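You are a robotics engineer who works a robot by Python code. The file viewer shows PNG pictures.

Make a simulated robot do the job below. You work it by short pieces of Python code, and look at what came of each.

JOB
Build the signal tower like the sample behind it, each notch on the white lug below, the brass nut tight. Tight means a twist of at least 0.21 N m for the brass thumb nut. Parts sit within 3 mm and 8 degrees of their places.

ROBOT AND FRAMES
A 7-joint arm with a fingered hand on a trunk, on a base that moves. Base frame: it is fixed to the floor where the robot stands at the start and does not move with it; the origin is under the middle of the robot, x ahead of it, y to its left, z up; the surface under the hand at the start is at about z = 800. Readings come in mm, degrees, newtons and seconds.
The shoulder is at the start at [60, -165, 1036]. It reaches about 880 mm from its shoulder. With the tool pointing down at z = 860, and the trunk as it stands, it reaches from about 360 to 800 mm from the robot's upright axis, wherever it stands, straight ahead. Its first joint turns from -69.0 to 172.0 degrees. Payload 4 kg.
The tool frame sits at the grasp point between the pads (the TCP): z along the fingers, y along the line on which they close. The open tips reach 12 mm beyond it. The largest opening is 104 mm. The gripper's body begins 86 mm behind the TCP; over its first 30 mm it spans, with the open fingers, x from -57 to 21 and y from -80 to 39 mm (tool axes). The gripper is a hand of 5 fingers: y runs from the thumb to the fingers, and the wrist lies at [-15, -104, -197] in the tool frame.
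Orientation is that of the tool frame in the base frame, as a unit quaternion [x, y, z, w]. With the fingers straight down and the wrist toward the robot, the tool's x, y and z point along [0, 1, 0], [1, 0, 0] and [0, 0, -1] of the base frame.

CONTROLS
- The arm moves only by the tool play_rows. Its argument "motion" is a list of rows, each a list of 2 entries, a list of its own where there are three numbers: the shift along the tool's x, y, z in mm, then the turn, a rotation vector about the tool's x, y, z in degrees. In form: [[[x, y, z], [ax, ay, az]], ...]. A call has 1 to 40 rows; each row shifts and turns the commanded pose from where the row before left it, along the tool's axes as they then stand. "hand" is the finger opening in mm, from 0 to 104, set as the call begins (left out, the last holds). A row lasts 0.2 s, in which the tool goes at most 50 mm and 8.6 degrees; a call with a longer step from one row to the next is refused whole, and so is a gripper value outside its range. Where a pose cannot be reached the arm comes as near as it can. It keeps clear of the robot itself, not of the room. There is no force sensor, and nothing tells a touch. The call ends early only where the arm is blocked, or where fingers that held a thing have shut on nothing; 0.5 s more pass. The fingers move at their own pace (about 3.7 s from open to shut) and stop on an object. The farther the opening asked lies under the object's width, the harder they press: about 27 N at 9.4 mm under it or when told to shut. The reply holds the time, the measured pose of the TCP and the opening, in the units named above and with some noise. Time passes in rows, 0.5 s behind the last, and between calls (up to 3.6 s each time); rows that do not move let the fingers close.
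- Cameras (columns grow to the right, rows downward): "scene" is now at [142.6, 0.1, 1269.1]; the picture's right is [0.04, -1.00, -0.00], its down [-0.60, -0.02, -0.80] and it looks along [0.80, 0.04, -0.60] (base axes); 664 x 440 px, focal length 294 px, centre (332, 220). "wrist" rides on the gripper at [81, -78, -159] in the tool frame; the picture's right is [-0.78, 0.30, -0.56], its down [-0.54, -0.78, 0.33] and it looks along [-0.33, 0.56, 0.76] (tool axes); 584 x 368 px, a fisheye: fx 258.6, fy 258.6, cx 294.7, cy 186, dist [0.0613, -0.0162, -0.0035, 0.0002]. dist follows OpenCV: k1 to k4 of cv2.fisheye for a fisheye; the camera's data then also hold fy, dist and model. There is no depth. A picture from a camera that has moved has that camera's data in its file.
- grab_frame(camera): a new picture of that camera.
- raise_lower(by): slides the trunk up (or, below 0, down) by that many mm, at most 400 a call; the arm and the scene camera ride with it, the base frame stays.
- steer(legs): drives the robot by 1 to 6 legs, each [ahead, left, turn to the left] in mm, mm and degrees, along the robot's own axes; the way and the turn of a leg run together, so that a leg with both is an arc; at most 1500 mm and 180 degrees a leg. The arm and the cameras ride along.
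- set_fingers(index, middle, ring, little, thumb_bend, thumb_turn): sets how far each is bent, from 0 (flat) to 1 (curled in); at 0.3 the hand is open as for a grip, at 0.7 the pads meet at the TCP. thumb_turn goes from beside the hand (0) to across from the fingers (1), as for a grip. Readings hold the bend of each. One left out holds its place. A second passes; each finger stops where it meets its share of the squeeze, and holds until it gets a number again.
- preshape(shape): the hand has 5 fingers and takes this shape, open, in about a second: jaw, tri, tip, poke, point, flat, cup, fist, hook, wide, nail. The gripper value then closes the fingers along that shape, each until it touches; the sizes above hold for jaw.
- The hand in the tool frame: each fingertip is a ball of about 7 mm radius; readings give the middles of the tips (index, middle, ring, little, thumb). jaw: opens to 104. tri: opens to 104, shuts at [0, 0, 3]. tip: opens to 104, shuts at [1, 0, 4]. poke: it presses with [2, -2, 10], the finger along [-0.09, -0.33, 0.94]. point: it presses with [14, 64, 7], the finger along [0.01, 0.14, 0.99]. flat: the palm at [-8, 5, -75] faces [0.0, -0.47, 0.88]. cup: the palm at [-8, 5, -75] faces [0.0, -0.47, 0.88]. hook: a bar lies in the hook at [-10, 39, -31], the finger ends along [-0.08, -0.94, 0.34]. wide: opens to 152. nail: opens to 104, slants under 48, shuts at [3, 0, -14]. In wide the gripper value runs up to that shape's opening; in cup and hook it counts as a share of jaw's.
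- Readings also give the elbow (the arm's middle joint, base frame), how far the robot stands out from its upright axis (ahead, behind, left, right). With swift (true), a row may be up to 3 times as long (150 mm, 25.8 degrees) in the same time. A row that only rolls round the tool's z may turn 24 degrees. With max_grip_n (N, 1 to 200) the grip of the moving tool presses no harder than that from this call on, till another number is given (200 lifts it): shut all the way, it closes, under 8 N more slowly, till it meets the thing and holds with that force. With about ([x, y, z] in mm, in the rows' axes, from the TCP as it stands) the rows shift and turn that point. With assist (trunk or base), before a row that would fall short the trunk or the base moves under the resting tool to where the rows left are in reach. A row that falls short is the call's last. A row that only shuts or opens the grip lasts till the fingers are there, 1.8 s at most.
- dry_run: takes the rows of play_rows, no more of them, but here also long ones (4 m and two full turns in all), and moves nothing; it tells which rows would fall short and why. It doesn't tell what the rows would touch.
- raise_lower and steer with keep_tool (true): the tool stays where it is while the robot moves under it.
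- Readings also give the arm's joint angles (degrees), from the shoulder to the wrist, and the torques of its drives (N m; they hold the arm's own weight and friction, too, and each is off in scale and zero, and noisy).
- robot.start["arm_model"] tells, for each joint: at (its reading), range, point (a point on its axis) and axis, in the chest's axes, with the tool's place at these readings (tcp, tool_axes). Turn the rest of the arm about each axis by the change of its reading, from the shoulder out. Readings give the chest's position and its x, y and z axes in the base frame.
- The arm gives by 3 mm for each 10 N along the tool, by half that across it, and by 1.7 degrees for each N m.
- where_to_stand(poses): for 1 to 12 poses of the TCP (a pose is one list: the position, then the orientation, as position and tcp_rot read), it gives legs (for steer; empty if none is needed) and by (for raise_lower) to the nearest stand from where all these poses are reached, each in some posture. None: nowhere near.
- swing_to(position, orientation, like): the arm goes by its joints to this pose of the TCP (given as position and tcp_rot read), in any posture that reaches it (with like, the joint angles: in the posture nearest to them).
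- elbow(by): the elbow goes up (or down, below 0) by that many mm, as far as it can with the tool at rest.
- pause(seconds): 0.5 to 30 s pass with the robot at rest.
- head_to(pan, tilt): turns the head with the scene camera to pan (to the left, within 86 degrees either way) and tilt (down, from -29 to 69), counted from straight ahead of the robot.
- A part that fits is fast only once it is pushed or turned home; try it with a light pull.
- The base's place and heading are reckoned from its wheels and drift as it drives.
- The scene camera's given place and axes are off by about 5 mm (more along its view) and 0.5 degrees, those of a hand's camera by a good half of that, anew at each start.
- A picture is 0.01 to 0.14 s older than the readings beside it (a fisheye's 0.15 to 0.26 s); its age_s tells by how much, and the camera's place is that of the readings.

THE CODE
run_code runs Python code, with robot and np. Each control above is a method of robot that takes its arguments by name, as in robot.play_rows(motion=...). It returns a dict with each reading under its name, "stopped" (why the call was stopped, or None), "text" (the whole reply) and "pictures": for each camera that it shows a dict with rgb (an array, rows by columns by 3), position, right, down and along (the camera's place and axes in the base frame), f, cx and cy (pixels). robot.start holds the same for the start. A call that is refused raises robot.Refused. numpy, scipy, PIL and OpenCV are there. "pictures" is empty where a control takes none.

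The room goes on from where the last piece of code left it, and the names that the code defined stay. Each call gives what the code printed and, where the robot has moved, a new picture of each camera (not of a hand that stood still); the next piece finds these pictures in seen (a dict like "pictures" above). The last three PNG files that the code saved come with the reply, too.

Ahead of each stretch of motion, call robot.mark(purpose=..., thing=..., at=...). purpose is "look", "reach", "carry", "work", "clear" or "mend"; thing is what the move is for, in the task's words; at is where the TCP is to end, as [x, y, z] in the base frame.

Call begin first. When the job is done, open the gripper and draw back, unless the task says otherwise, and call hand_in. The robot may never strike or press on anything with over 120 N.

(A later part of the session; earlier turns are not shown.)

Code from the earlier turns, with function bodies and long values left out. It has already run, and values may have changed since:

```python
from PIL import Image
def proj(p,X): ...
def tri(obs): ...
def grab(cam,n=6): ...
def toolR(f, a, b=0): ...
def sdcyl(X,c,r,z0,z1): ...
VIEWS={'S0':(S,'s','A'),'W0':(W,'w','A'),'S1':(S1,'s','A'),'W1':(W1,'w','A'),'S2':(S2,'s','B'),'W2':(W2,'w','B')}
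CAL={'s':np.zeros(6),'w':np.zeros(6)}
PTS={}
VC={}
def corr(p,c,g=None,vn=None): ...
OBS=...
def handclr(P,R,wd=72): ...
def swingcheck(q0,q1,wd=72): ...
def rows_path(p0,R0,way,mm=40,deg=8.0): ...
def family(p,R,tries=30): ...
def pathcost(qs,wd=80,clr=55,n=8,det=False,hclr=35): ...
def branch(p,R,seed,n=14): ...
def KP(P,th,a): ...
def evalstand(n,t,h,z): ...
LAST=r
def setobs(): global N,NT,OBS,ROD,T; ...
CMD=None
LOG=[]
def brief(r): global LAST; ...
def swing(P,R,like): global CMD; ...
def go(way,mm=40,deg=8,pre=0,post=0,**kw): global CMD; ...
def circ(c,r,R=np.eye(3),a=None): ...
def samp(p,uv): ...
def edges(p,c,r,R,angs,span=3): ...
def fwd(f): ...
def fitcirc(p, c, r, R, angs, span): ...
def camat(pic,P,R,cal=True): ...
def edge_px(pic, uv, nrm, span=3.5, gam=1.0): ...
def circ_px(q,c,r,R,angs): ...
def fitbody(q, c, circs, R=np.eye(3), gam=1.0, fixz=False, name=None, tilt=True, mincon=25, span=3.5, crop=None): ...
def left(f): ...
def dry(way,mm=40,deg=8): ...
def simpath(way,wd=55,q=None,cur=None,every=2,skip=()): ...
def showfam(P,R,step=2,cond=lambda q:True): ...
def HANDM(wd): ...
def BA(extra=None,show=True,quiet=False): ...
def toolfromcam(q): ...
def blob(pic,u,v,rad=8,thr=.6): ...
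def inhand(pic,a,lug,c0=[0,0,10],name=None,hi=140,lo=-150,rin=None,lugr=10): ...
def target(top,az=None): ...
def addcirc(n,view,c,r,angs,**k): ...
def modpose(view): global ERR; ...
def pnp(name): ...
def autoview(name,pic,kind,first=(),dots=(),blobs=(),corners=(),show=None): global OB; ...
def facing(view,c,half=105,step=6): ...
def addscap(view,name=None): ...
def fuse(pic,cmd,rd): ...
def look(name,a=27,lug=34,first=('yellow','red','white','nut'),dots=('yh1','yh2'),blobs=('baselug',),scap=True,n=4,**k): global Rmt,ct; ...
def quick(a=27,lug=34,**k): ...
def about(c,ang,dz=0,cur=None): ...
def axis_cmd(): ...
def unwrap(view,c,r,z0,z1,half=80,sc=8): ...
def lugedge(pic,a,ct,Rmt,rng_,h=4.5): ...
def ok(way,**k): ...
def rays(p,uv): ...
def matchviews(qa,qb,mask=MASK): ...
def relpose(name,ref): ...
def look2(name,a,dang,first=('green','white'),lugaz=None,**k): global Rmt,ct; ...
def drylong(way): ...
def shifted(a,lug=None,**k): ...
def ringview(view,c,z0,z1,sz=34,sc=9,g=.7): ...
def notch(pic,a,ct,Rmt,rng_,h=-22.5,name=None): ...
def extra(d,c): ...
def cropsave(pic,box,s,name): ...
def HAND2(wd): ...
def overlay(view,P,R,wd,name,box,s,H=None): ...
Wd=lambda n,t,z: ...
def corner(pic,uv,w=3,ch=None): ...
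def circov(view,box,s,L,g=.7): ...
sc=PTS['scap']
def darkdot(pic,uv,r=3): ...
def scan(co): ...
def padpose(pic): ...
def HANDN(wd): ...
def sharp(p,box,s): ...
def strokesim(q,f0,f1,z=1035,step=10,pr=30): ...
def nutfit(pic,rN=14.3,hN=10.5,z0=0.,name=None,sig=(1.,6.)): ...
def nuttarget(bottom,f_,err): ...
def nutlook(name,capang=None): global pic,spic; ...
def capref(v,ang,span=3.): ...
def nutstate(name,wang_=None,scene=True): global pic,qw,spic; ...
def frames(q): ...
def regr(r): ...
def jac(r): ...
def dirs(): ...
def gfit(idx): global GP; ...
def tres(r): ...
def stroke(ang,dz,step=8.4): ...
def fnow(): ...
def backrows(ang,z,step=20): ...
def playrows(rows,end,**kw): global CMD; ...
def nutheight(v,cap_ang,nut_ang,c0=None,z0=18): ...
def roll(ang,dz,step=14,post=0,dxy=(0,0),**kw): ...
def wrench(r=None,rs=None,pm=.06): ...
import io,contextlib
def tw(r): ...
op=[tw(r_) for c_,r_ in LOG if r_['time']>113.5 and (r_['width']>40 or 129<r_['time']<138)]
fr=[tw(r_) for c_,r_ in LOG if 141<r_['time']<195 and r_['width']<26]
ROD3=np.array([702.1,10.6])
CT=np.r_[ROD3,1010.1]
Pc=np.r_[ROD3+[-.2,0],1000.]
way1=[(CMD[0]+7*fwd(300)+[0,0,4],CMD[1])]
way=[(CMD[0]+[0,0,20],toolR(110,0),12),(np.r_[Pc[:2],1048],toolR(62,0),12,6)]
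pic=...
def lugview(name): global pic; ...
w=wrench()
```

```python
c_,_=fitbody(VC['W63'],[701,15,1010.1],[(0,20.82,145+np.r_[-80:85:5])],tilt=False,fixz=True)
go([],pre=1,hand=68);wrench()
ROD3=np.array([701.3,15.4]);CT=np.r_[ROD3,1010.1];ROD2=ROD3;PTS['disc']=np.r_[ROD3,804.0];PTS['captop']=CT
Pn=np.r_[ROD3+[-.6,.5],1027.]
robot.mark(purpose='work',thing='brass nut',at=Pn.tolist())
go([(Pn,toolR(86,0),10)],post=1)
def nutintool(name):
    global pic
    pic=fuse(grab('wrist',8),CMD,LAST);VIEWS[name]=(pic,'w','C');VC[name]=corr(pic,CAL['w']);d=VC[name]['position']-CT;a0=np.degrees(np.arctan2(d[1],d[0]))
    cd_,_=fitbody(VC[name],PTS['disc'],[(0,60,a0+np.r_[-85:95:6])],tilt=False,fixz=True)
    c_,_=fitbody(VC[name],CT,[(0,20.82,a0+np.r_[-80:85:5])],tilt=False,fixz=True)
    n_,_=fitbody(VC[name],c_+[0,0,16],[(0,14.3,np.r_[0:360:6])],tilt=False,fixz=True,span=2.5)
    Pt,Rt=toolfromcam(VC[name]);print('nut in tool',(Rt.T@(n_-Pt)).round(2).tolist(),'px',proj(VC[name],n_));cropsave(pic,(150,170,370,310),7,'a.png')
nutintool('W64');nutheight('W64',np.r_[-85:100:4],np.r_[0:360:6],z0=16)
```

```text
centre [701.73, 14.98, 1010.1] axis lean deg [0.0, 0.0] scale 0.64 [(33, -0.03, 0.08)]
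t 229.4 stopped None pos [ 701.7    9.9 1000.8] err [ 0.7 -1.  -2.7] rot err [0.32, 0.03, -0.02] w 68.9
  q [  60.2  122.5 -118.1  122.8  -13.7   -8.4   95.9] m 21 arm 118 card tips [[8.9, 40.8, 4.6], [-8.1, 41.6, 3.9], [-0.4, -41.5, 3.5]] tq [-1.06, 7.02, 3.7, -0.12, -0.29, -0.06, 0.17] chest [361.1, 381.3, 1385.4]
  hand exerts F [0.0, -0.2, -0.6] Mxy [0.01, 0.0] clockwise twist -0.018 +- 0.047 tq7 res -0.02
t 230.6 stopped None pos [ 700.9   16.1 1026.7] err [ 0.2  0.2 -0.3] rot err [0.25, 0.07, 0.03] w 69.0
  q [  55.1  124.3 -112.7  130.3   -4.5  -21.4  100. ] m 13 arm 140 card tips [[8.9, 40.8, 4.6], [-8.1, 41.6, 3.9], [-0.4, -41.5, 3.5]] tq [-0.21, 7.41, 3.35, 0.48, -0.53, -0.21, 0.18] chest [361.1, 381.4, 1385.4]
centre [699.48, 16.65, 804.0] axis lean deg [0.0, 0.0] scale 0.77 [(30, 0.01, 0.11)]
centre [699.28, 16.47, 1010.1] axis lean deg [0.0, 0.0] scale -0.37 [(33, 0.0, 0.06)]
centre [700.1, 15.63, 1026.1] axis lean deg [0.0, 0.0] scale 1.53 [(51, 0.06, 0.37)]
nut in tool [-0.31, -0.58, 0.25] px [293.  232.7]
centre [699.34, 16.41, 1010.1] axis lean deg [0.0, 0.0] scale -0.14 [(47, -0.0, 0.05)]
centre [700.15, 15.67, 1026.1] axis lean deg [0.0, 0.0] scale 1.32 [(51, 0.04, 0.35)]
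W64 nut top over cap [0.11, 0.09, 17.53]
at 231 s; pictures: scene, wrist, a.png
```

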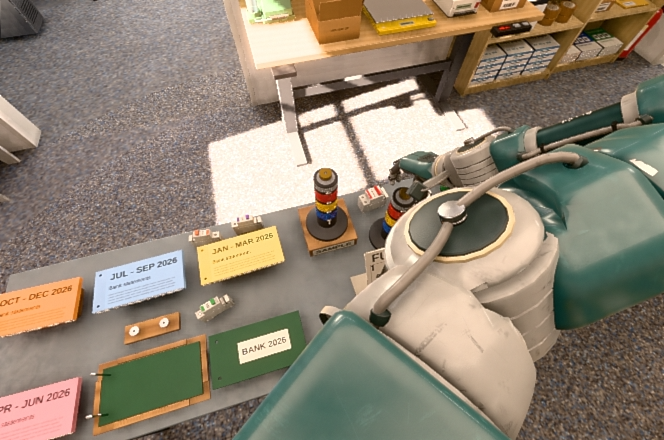

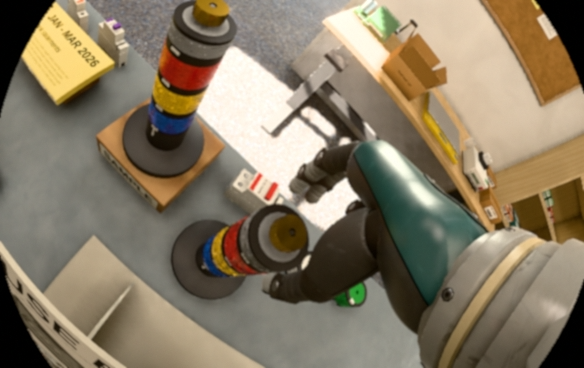

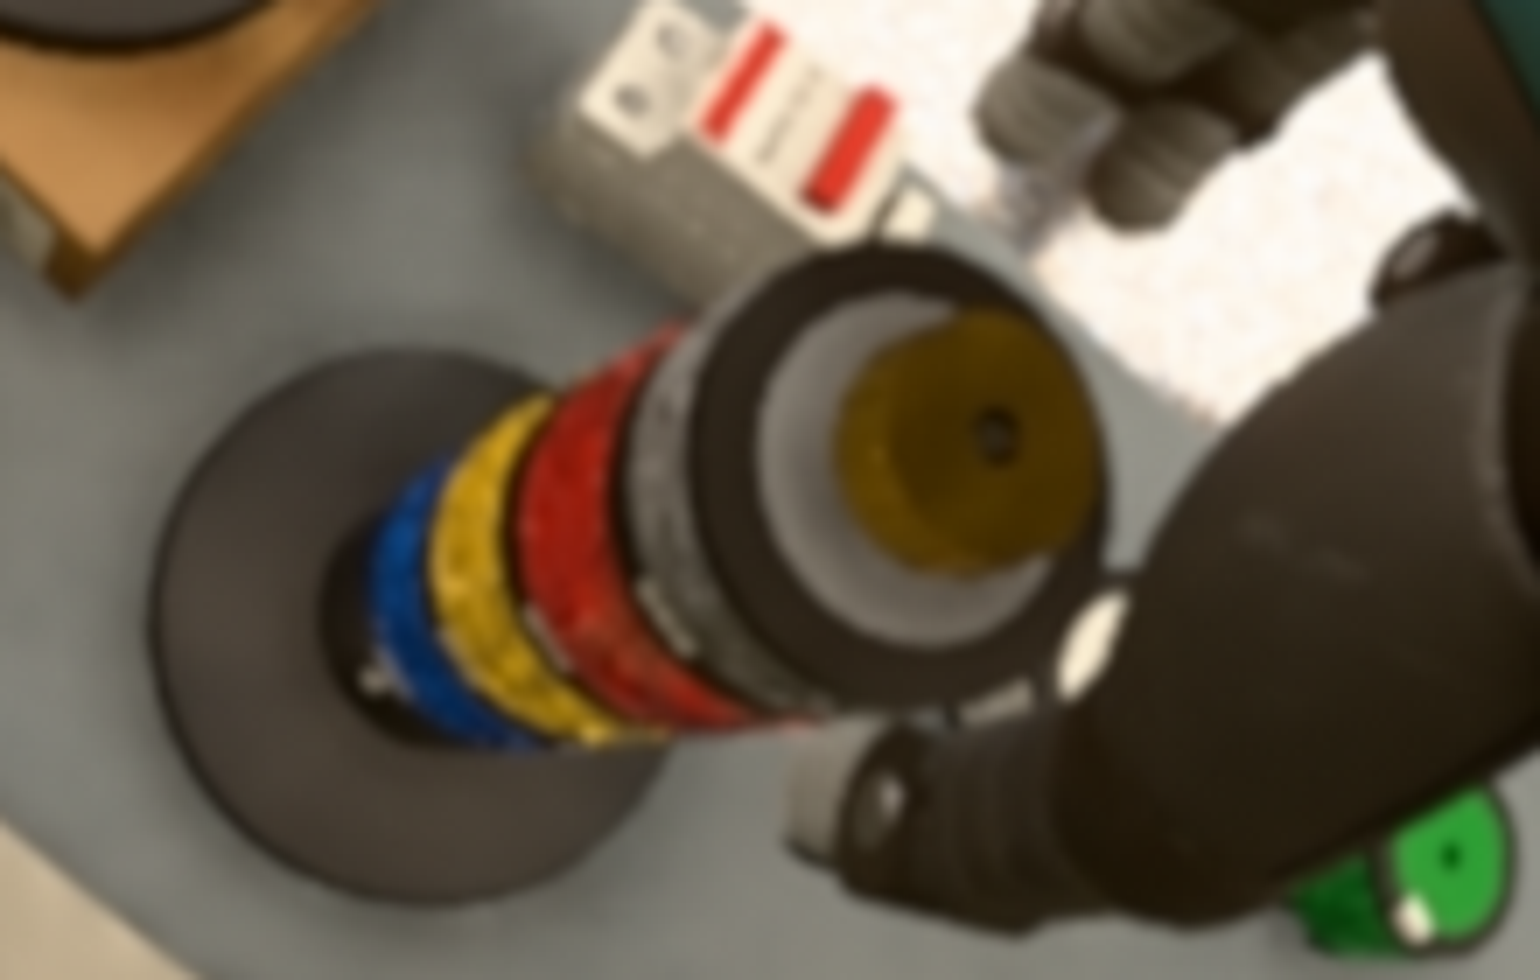

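```python
go([(CMD[0]+[-1.5,.5,-2],CMD[1],1.4)],hand=40,max_grip_n=25)
go([],pre=1,hand=0);w=wrench()
TW=[]
for i in range(4):
    tp=LAST['fingertips']
    if np.hypot(*w[:2])>4 or abs(tp[0][1]-tp[1][1])>3.5: print('drift stop');break
    roll(8 if i==0 else 6,-1.2 if i==0 else 0,4);w=wrench();TW.append(-w[5])
    if len(TW)>1 and np.mean(TW[-2:])>.30: break
print(np.round(TW,3).tolist(),fnow());nutstate('W65',scene=False)
```

```text
t 231.5 stopped None pos [ 699.7   16.5 1024.3] err [ 0.5  0.1 -0.7] rot err [0.33, 0.15, 0.19] w 41.0
  q [  55.6  124.3 -113.3  130.4   -5.   -21.5  100.1] m 13 arm 137 card tips [[8.4, 26.5, 4.6], [-8.1, 28.0, 3.6], [-0.4, -28.7, 3.4]] tq [-1.68, 7.33, 3.62, 0.15, -0.4, -0.09, 0.14] chest [360.0, 381.5, 1384.6]
t 233.2 stopped None pos [ 699.8   16.2 1024. ] err [ 0.6 -0.2 -1. ] rot err [0.33, 0.15, 0.19] w 19.1
  q [  55.6  124.3 -113.4  130.4   -5.   -21.6  100.1] m 13 arm 137 card tips [[9.6, 16.3, 3.4], [-8.9, 15.0, 2.6], [0.3, -17.9, 3.4]] tq [-1.48, 7.4, 3.72, 0.75, -0.34, -0.1, 0.22] chest [360.3, 381.3, 1384.6]
  hand exerts F [-0.5, 0.4, -0.1] Mxy [-0.02, 0.01] clockwise twist 0.052 +- 0.046 tq7 res 0.03
t 234.1 stopped None pos [ 700.9   17.1 1024.2] err [1.7 0.7 0.4] rot err [0.41, 0.04, -0.02] w 17.7
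  q [  57.1  123.5 -114.3  132.5   -1.8  -29.5  103.3] m 11 arm 136 card tips [[8.6, 14.4, 4.0], [-9.7, 16.2, 3.2], [-3.0, -16.9, 2.5]] tq [-2.05, 7.5, 2.12, 0.21, -0.23, -0.12, 0.2] chest [359.8, 382.0, 1384.7]
  hand exerts F [-2.0, -0.1, -2.8] Mxy [0.02, -0.01] clockwise twist 0.073 +- 0.047 tq7 res 0.01
t 234.9 stopped None pos [ 701.    17.1 1024.2] err [1.8 0.7 0.4] rot err [0.36, -0.3, 0.18] w 15.5
  q [  58.4  122.8 -115.1  133.9    0.4  -35.1  105.9] m 10 arm 136 card tips [[9.4, 14.9, 3.6], [-10.2, 15.1, 3.3], [-3.9, -17.0, 1.5]] tq [-1.66, 7.0, 2.84, -0.43, -0.13, -0.55, 0.3] chest [359.7, 383.2, 1385.8]
  hand exerts F [-0.1, -1.3, -4.3] Mxy [0.0, 0.02] clockwise twist 0.256 +- 0.047 tq7 res 0.11
t 235.6 stopped None pos [ 700.9   16.9 1024.1] err [1.7 0.5 0.3] rot err [0.44, -0.26, 0.59] w 15.6
  q [  59.5  121.9 -115.5  135.1    2.7  -40.7  108.5] m 8 arm 135 card tips [[9.4, 14.9, 3.6], [-10.2, 15.1, 3.3], [-3.9, -17.0, 1.5]] tq [-1.15, 6.39, 2.79, 0.31, -0.18, -0.48, 0.31] chest [359.5, 383.1, 1385.7]
  hand exerts F [-0.3, -0.5, -3.6] Mxy [-0.02, 0.02] clockwise twist 0.254 +- 0.047 tq7 res 0.12
t 236.3 stopped None pos [ 700.8   16.8 1024. ] err [1.6 0.4 0.2] rot err [-0.03, -0.41, 0.77] w 15.5
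  q [  60.8  120.8 -116.1  136.3    4.8  -46.7  111.5] m 7 arm 134 card tips [[9.4, 14.9, 3.6], [-10.1, 16.2, 3.8], [-3.9, -17.0, 1.5]] tq [-1.22, 6.05, 1.78, 0.25, 0.13, -0.65, 0.38] chest [359.7, 382.6, 1385.5]
  hand exerts F [-1.3, -0.7, -5.4] Mxy [-0.03, 0.02] clockwise twist 0.410 +- 0.047 tq7 res 0.19
[0.073, 0.256, 0.254, 0.41] 59.99999999999999
centre [699.64, 15.66, 804.0] axis lean deg [0.0, 0.0] scale 0.80 [(30, 0.01, 0.13)]
centre [699.97, 15.31, 1010.1] axis lean deg [0.0, 0.0] scale -0.90 [(28, 0.0, 0.04)]
true-cmd [2.09, 0.04, -0.02] hole px [295.94, 234.85] if on axis: top z 1024.67 side [-2.64, -0.66] in tool [-2.77, -1.45, -0.9]
at 236 s; pictures: scene, wrist, a.png
```

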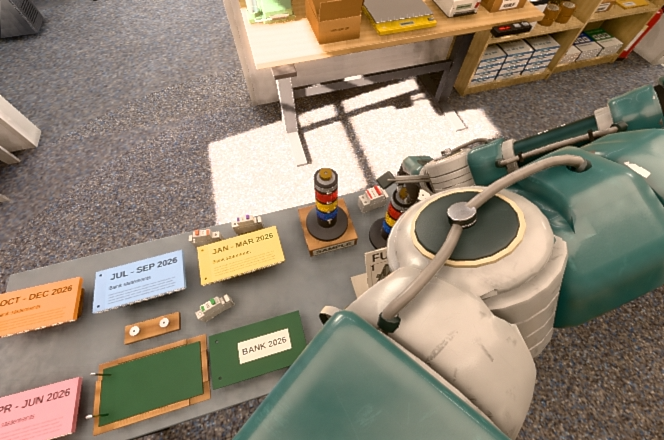

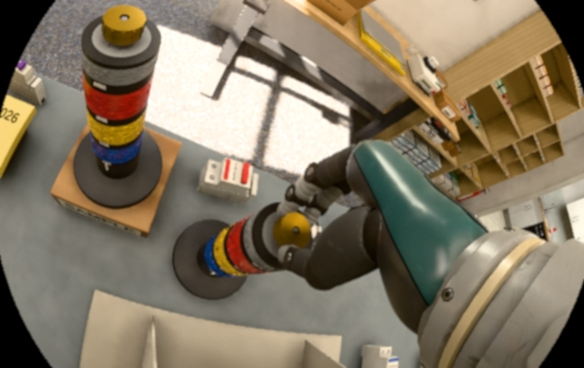

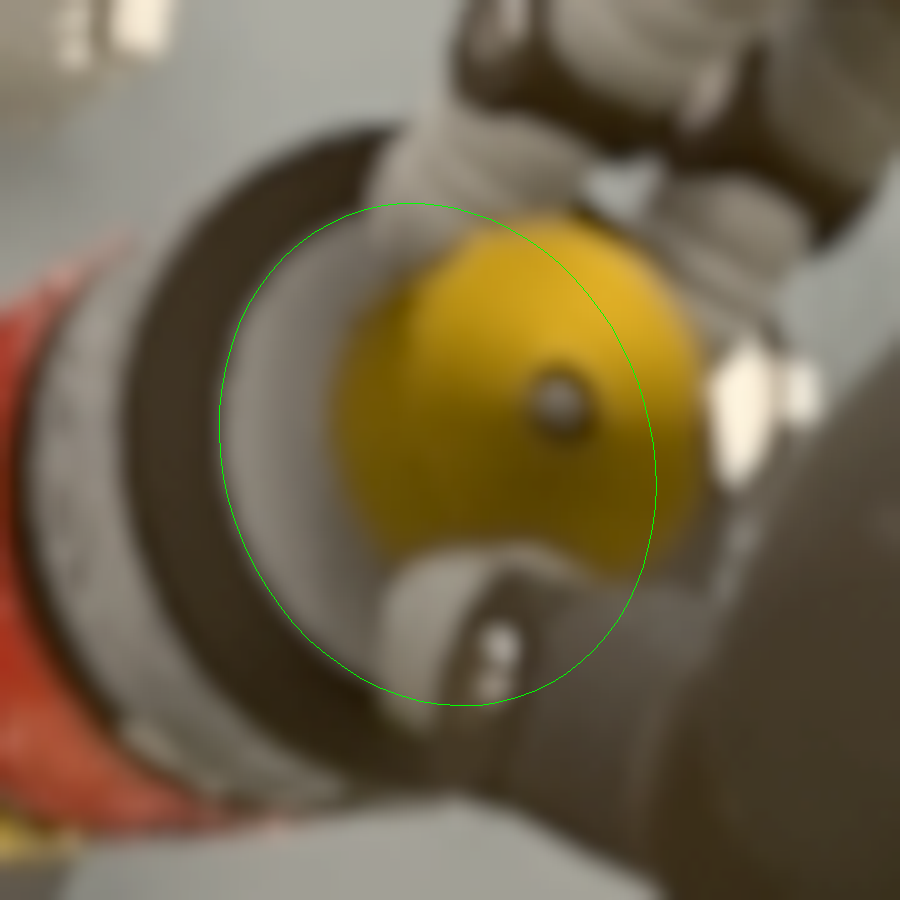

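```python
Pe=np.r_[ROD3+[45,-45],1125.]
robot.mark(purpose='clear',thing='brass nut',at=Pe.tolist())
go([],pre=1,hand=56);wrench()
way=[(CMD[0]+[0,0,30],toolR(66,0),15),(Pe,toolR(92,0),30)]
simpath(way,56,every=6)
if ok(way):
    go(way,post=1)
    pic=fuse(grab('wrist',8),CMD,LAST);spic=grab('scene',8)
    autoview('W66',pic,'w',('white','green'));addscap('W66');print(pnp('W66'));d=VC['W66']['position']-CT;a0=np.degrees(np.arctan2(d[1],d[0]))
    cd_,_=fitbody(VC['W66'],PTS['disc'],[(0,60,a0+np.r_[-85:95:6])],tilt=False,fixz=True)
    c_,_=fitbody(VC['W66'],CT,[(0,20.82,a0+np.r_[-100:101:5])],tilt=False)
    cropsave(pic,(120,40,340,320),5,'a.png');cropsave(spic,(180,140,480,290),6,'b.png')
```

```text
t 238.1 stopped None pos [ 698.6   16.4 1023.5] err [-0.6  0.  -0.3] rot err [0.26, 0.02, -0.16] w 56.8
  q [  60.7  120.6 -115.7  136.3    6.   -47.1  111.5] m 7 arm 134 card tips [[9.2, 35.6, 3.6], [-8.8, 36.6, 4.8], [-0.7, -35.9, 2.4]] tq [-0.68, 6.07, 3.71, 0.87, -0.64, -0.18, 0.19] chest [359.5, 382.2, 1385.4]
  hand exerts F [0.5, 0.2, -1.2] Mxy [0.0, 0.01] clockwise twist 0.002 +- 0.047 tq7 res 0.00
[ 667.  210. 1054.] [  56.  126. -108.  138.   10.  -40.  104.] m 6 rod 23 arm 163 card
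[ 725.  179. 1125.] [ 31. 133. -84. 123.  22.   0.  86.] m 13 rod 93 arm 245 card
6 every row is in reach
t 240.0 stopped None pos [ 747.3  -28.7 1123.4] err [ 1.   0.9 -1.6] rot err [-0.09, 0.24, -0.06] w 56.1
  q [ 31.1 133.9 -84.5 123.9  19.4  -0.3  87.8] m 13 arm 246 card tips [[9.2, 35.6, 3.6], [-7.1, 34.7, 4.7], [-0.7, -35.9, 2.4]] tq [1.28, 12.22, 3.33, -2.33, -0.25, 0.01, 0.21] chest [359.9, 381.3, 1386.2]
W66 {'white': [0.1, -0.0], 'green': [-0.1, -0.0]}
centre [814.74, 162.64, 1055.59] axis lean deg [0.0, 0.0] scale 0.59 [(36, -0.0, 0.05)]
{'white': [-0.0, -0.0], 'green': [-0.1, -0.1], 'scap': [0.1, 0.1]}
centre [701.07, 15.35, 804.0] axis lean deg [0.0, 0.0] scale 1.94 [(30, -0.02, 0.08)]
centre [699.54, 15.78, 1009.51] axis lean deg [0.0, 0.0]  [(41, 0.03, 0.05)]
at 240 s; pictures: scene, wrist, a.png, b.png
```

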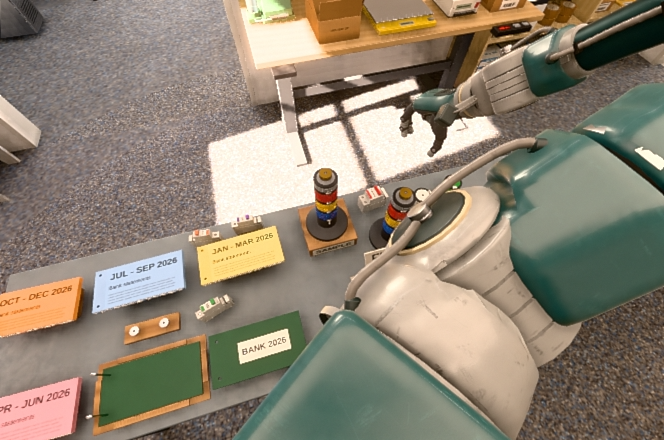

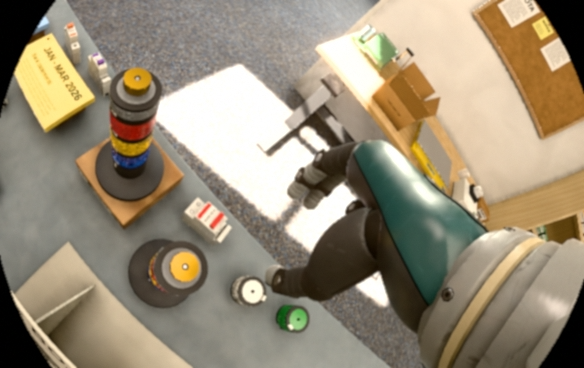

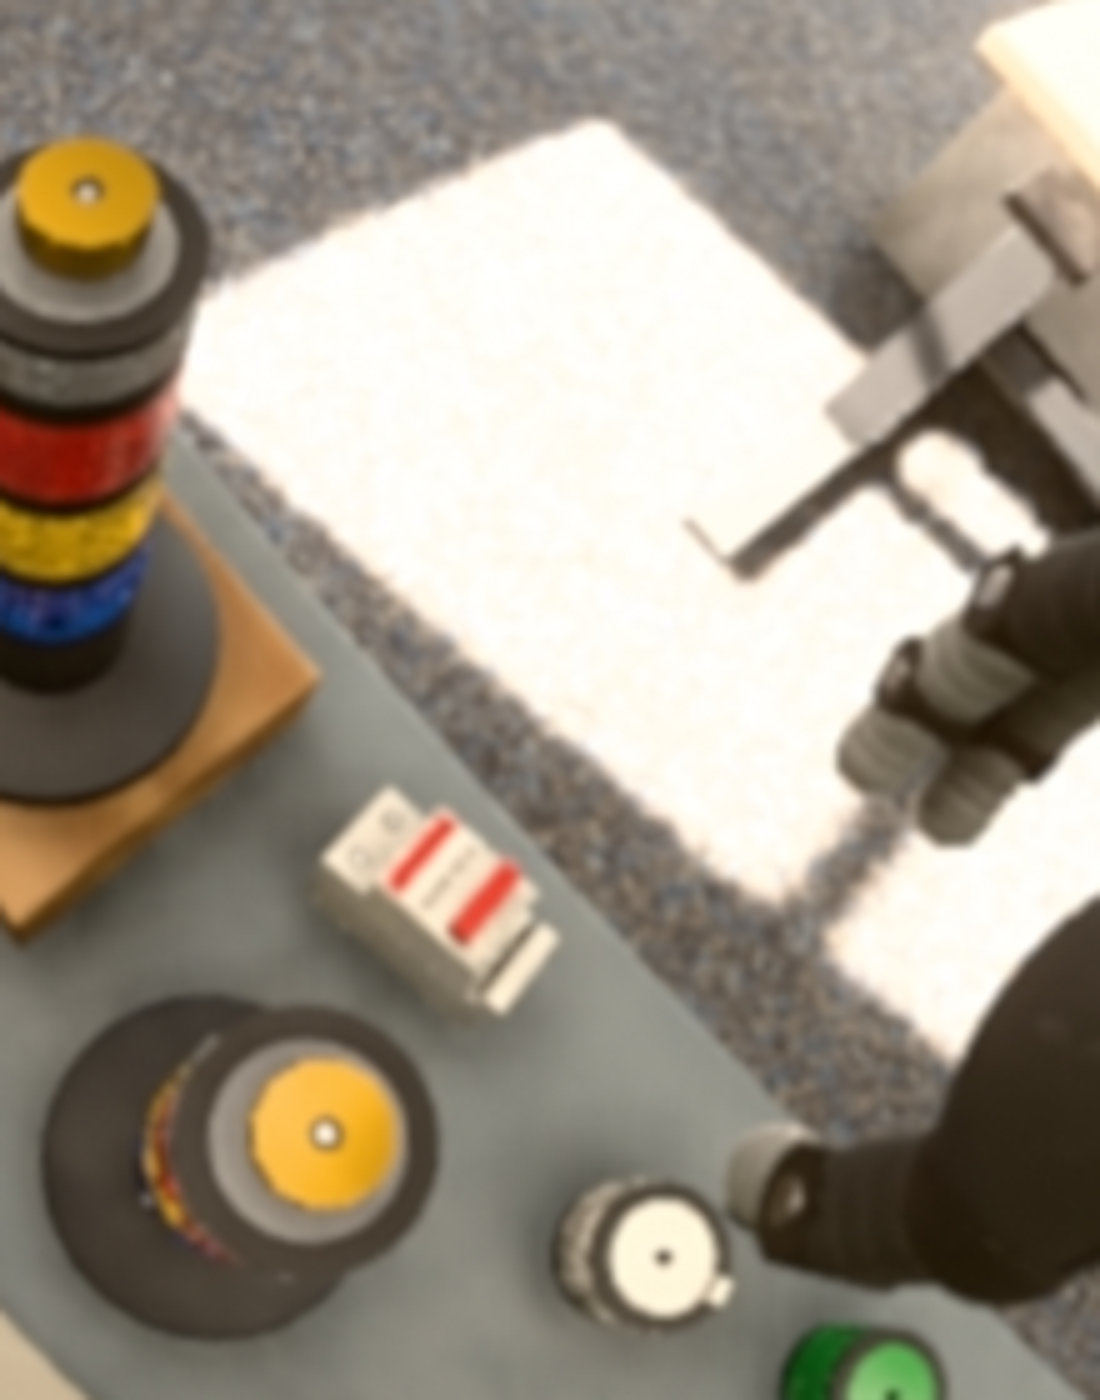

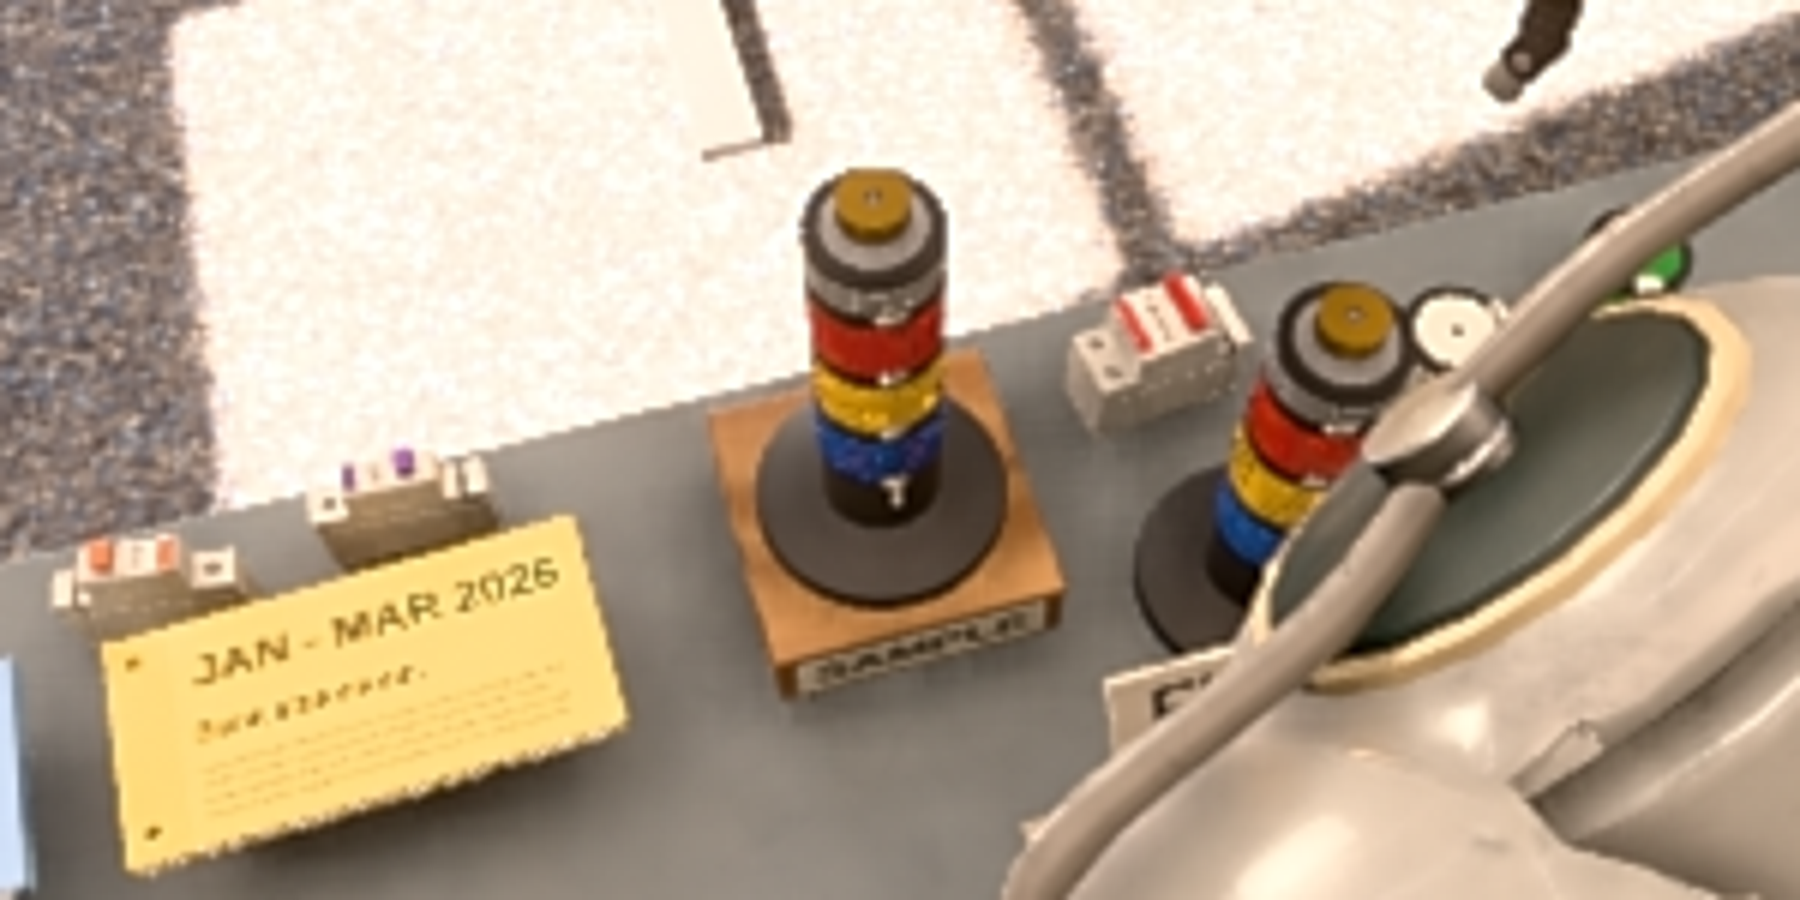

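```python
autoview('S66',spic,'s',('yh1','yh2','white'),dots=('sample',));addscap('S66');print(pnp('S66'))
cs_,_=fitbody(VC['S66'],np.r_[c_[:2],1010.1],[(0,20.82,np.r_[30:200:6])],tilt=False,fixz=True,span=2)
X,e=tri([(VC['W66'],120+326/5,40+1134/5),(VC['S66'],180+1354/6,140+314/6)]);print('nut top',X,e)
X2,e=tri([(VC['W66'],120+88/5,40+189/5),(VC['S66'],180+873/6,140+196/6)]);print('sample nut top less block',X2-[0,0,45],e)
Image.fromarray(np.hstack([unwrap('S66',cs_,27.5,845,1012,sc=5)[0],unwrap('W65',CT,27.5,845,1012,sc=5)[0],unwrap('S66',sc,27.5,890,1057,sc=5)[0]])).save('a.png')
```

```text
S66 {'yh1': [0.1, -0.0], 'yh2': [0.0, 0.1], 'white': [-0.1, 0.1], 'sample': [-0.3, -0.7]}
centre [814.79, 160.72, 1055.59] axis lean deg [0.0, 0.0] scale -0.55 [(36, 0.0, 0.09)]
{'yh1': [0.1, -0.0], 'yh2': [0.0, 0.1], 'white': [-0.0, 0.1], 'sample': [-0.2, -0.7], 'scap': [-0.0, -0.0]}
centre [700.21, 16.28, 1010.1] axis lean deg [0.0, 0.0] scale -0.14 [(29, -0.0, 0.05)]
nut top [ 700.8   16.2 1027. ] [0.9 0.9]
sample nut top less block [ 814.8  161.  1027.4] [0.2 0.2]
at 240 s; pictures: a.png
```

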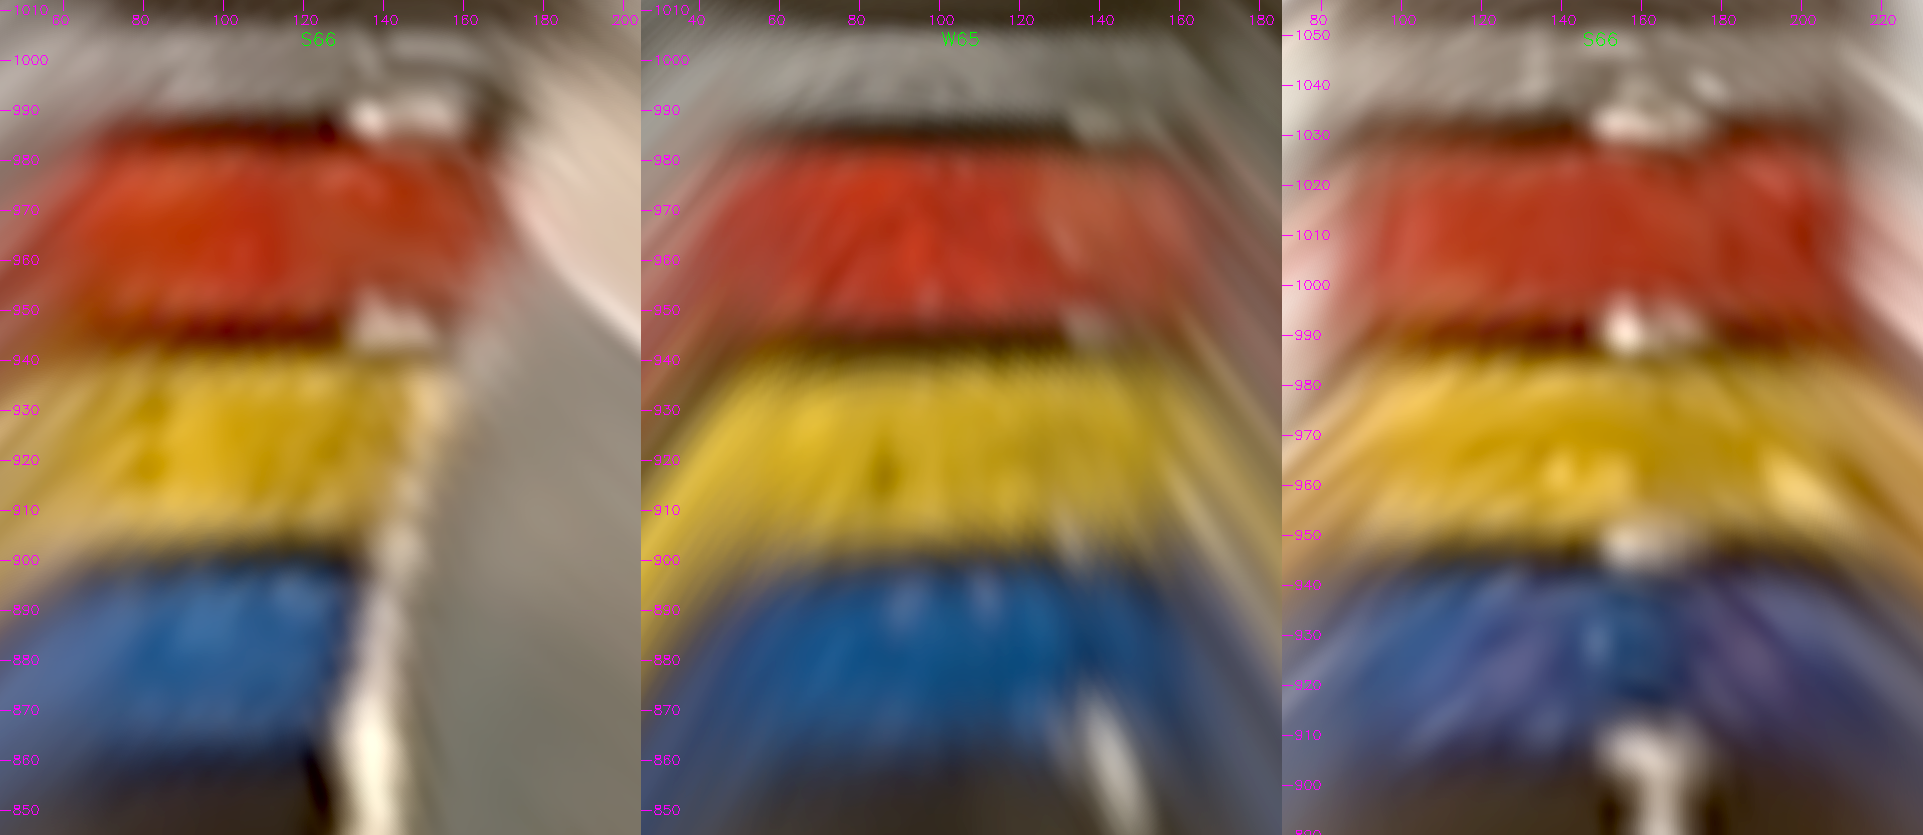

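Request:
hand_in()

```text
Handed in.
```

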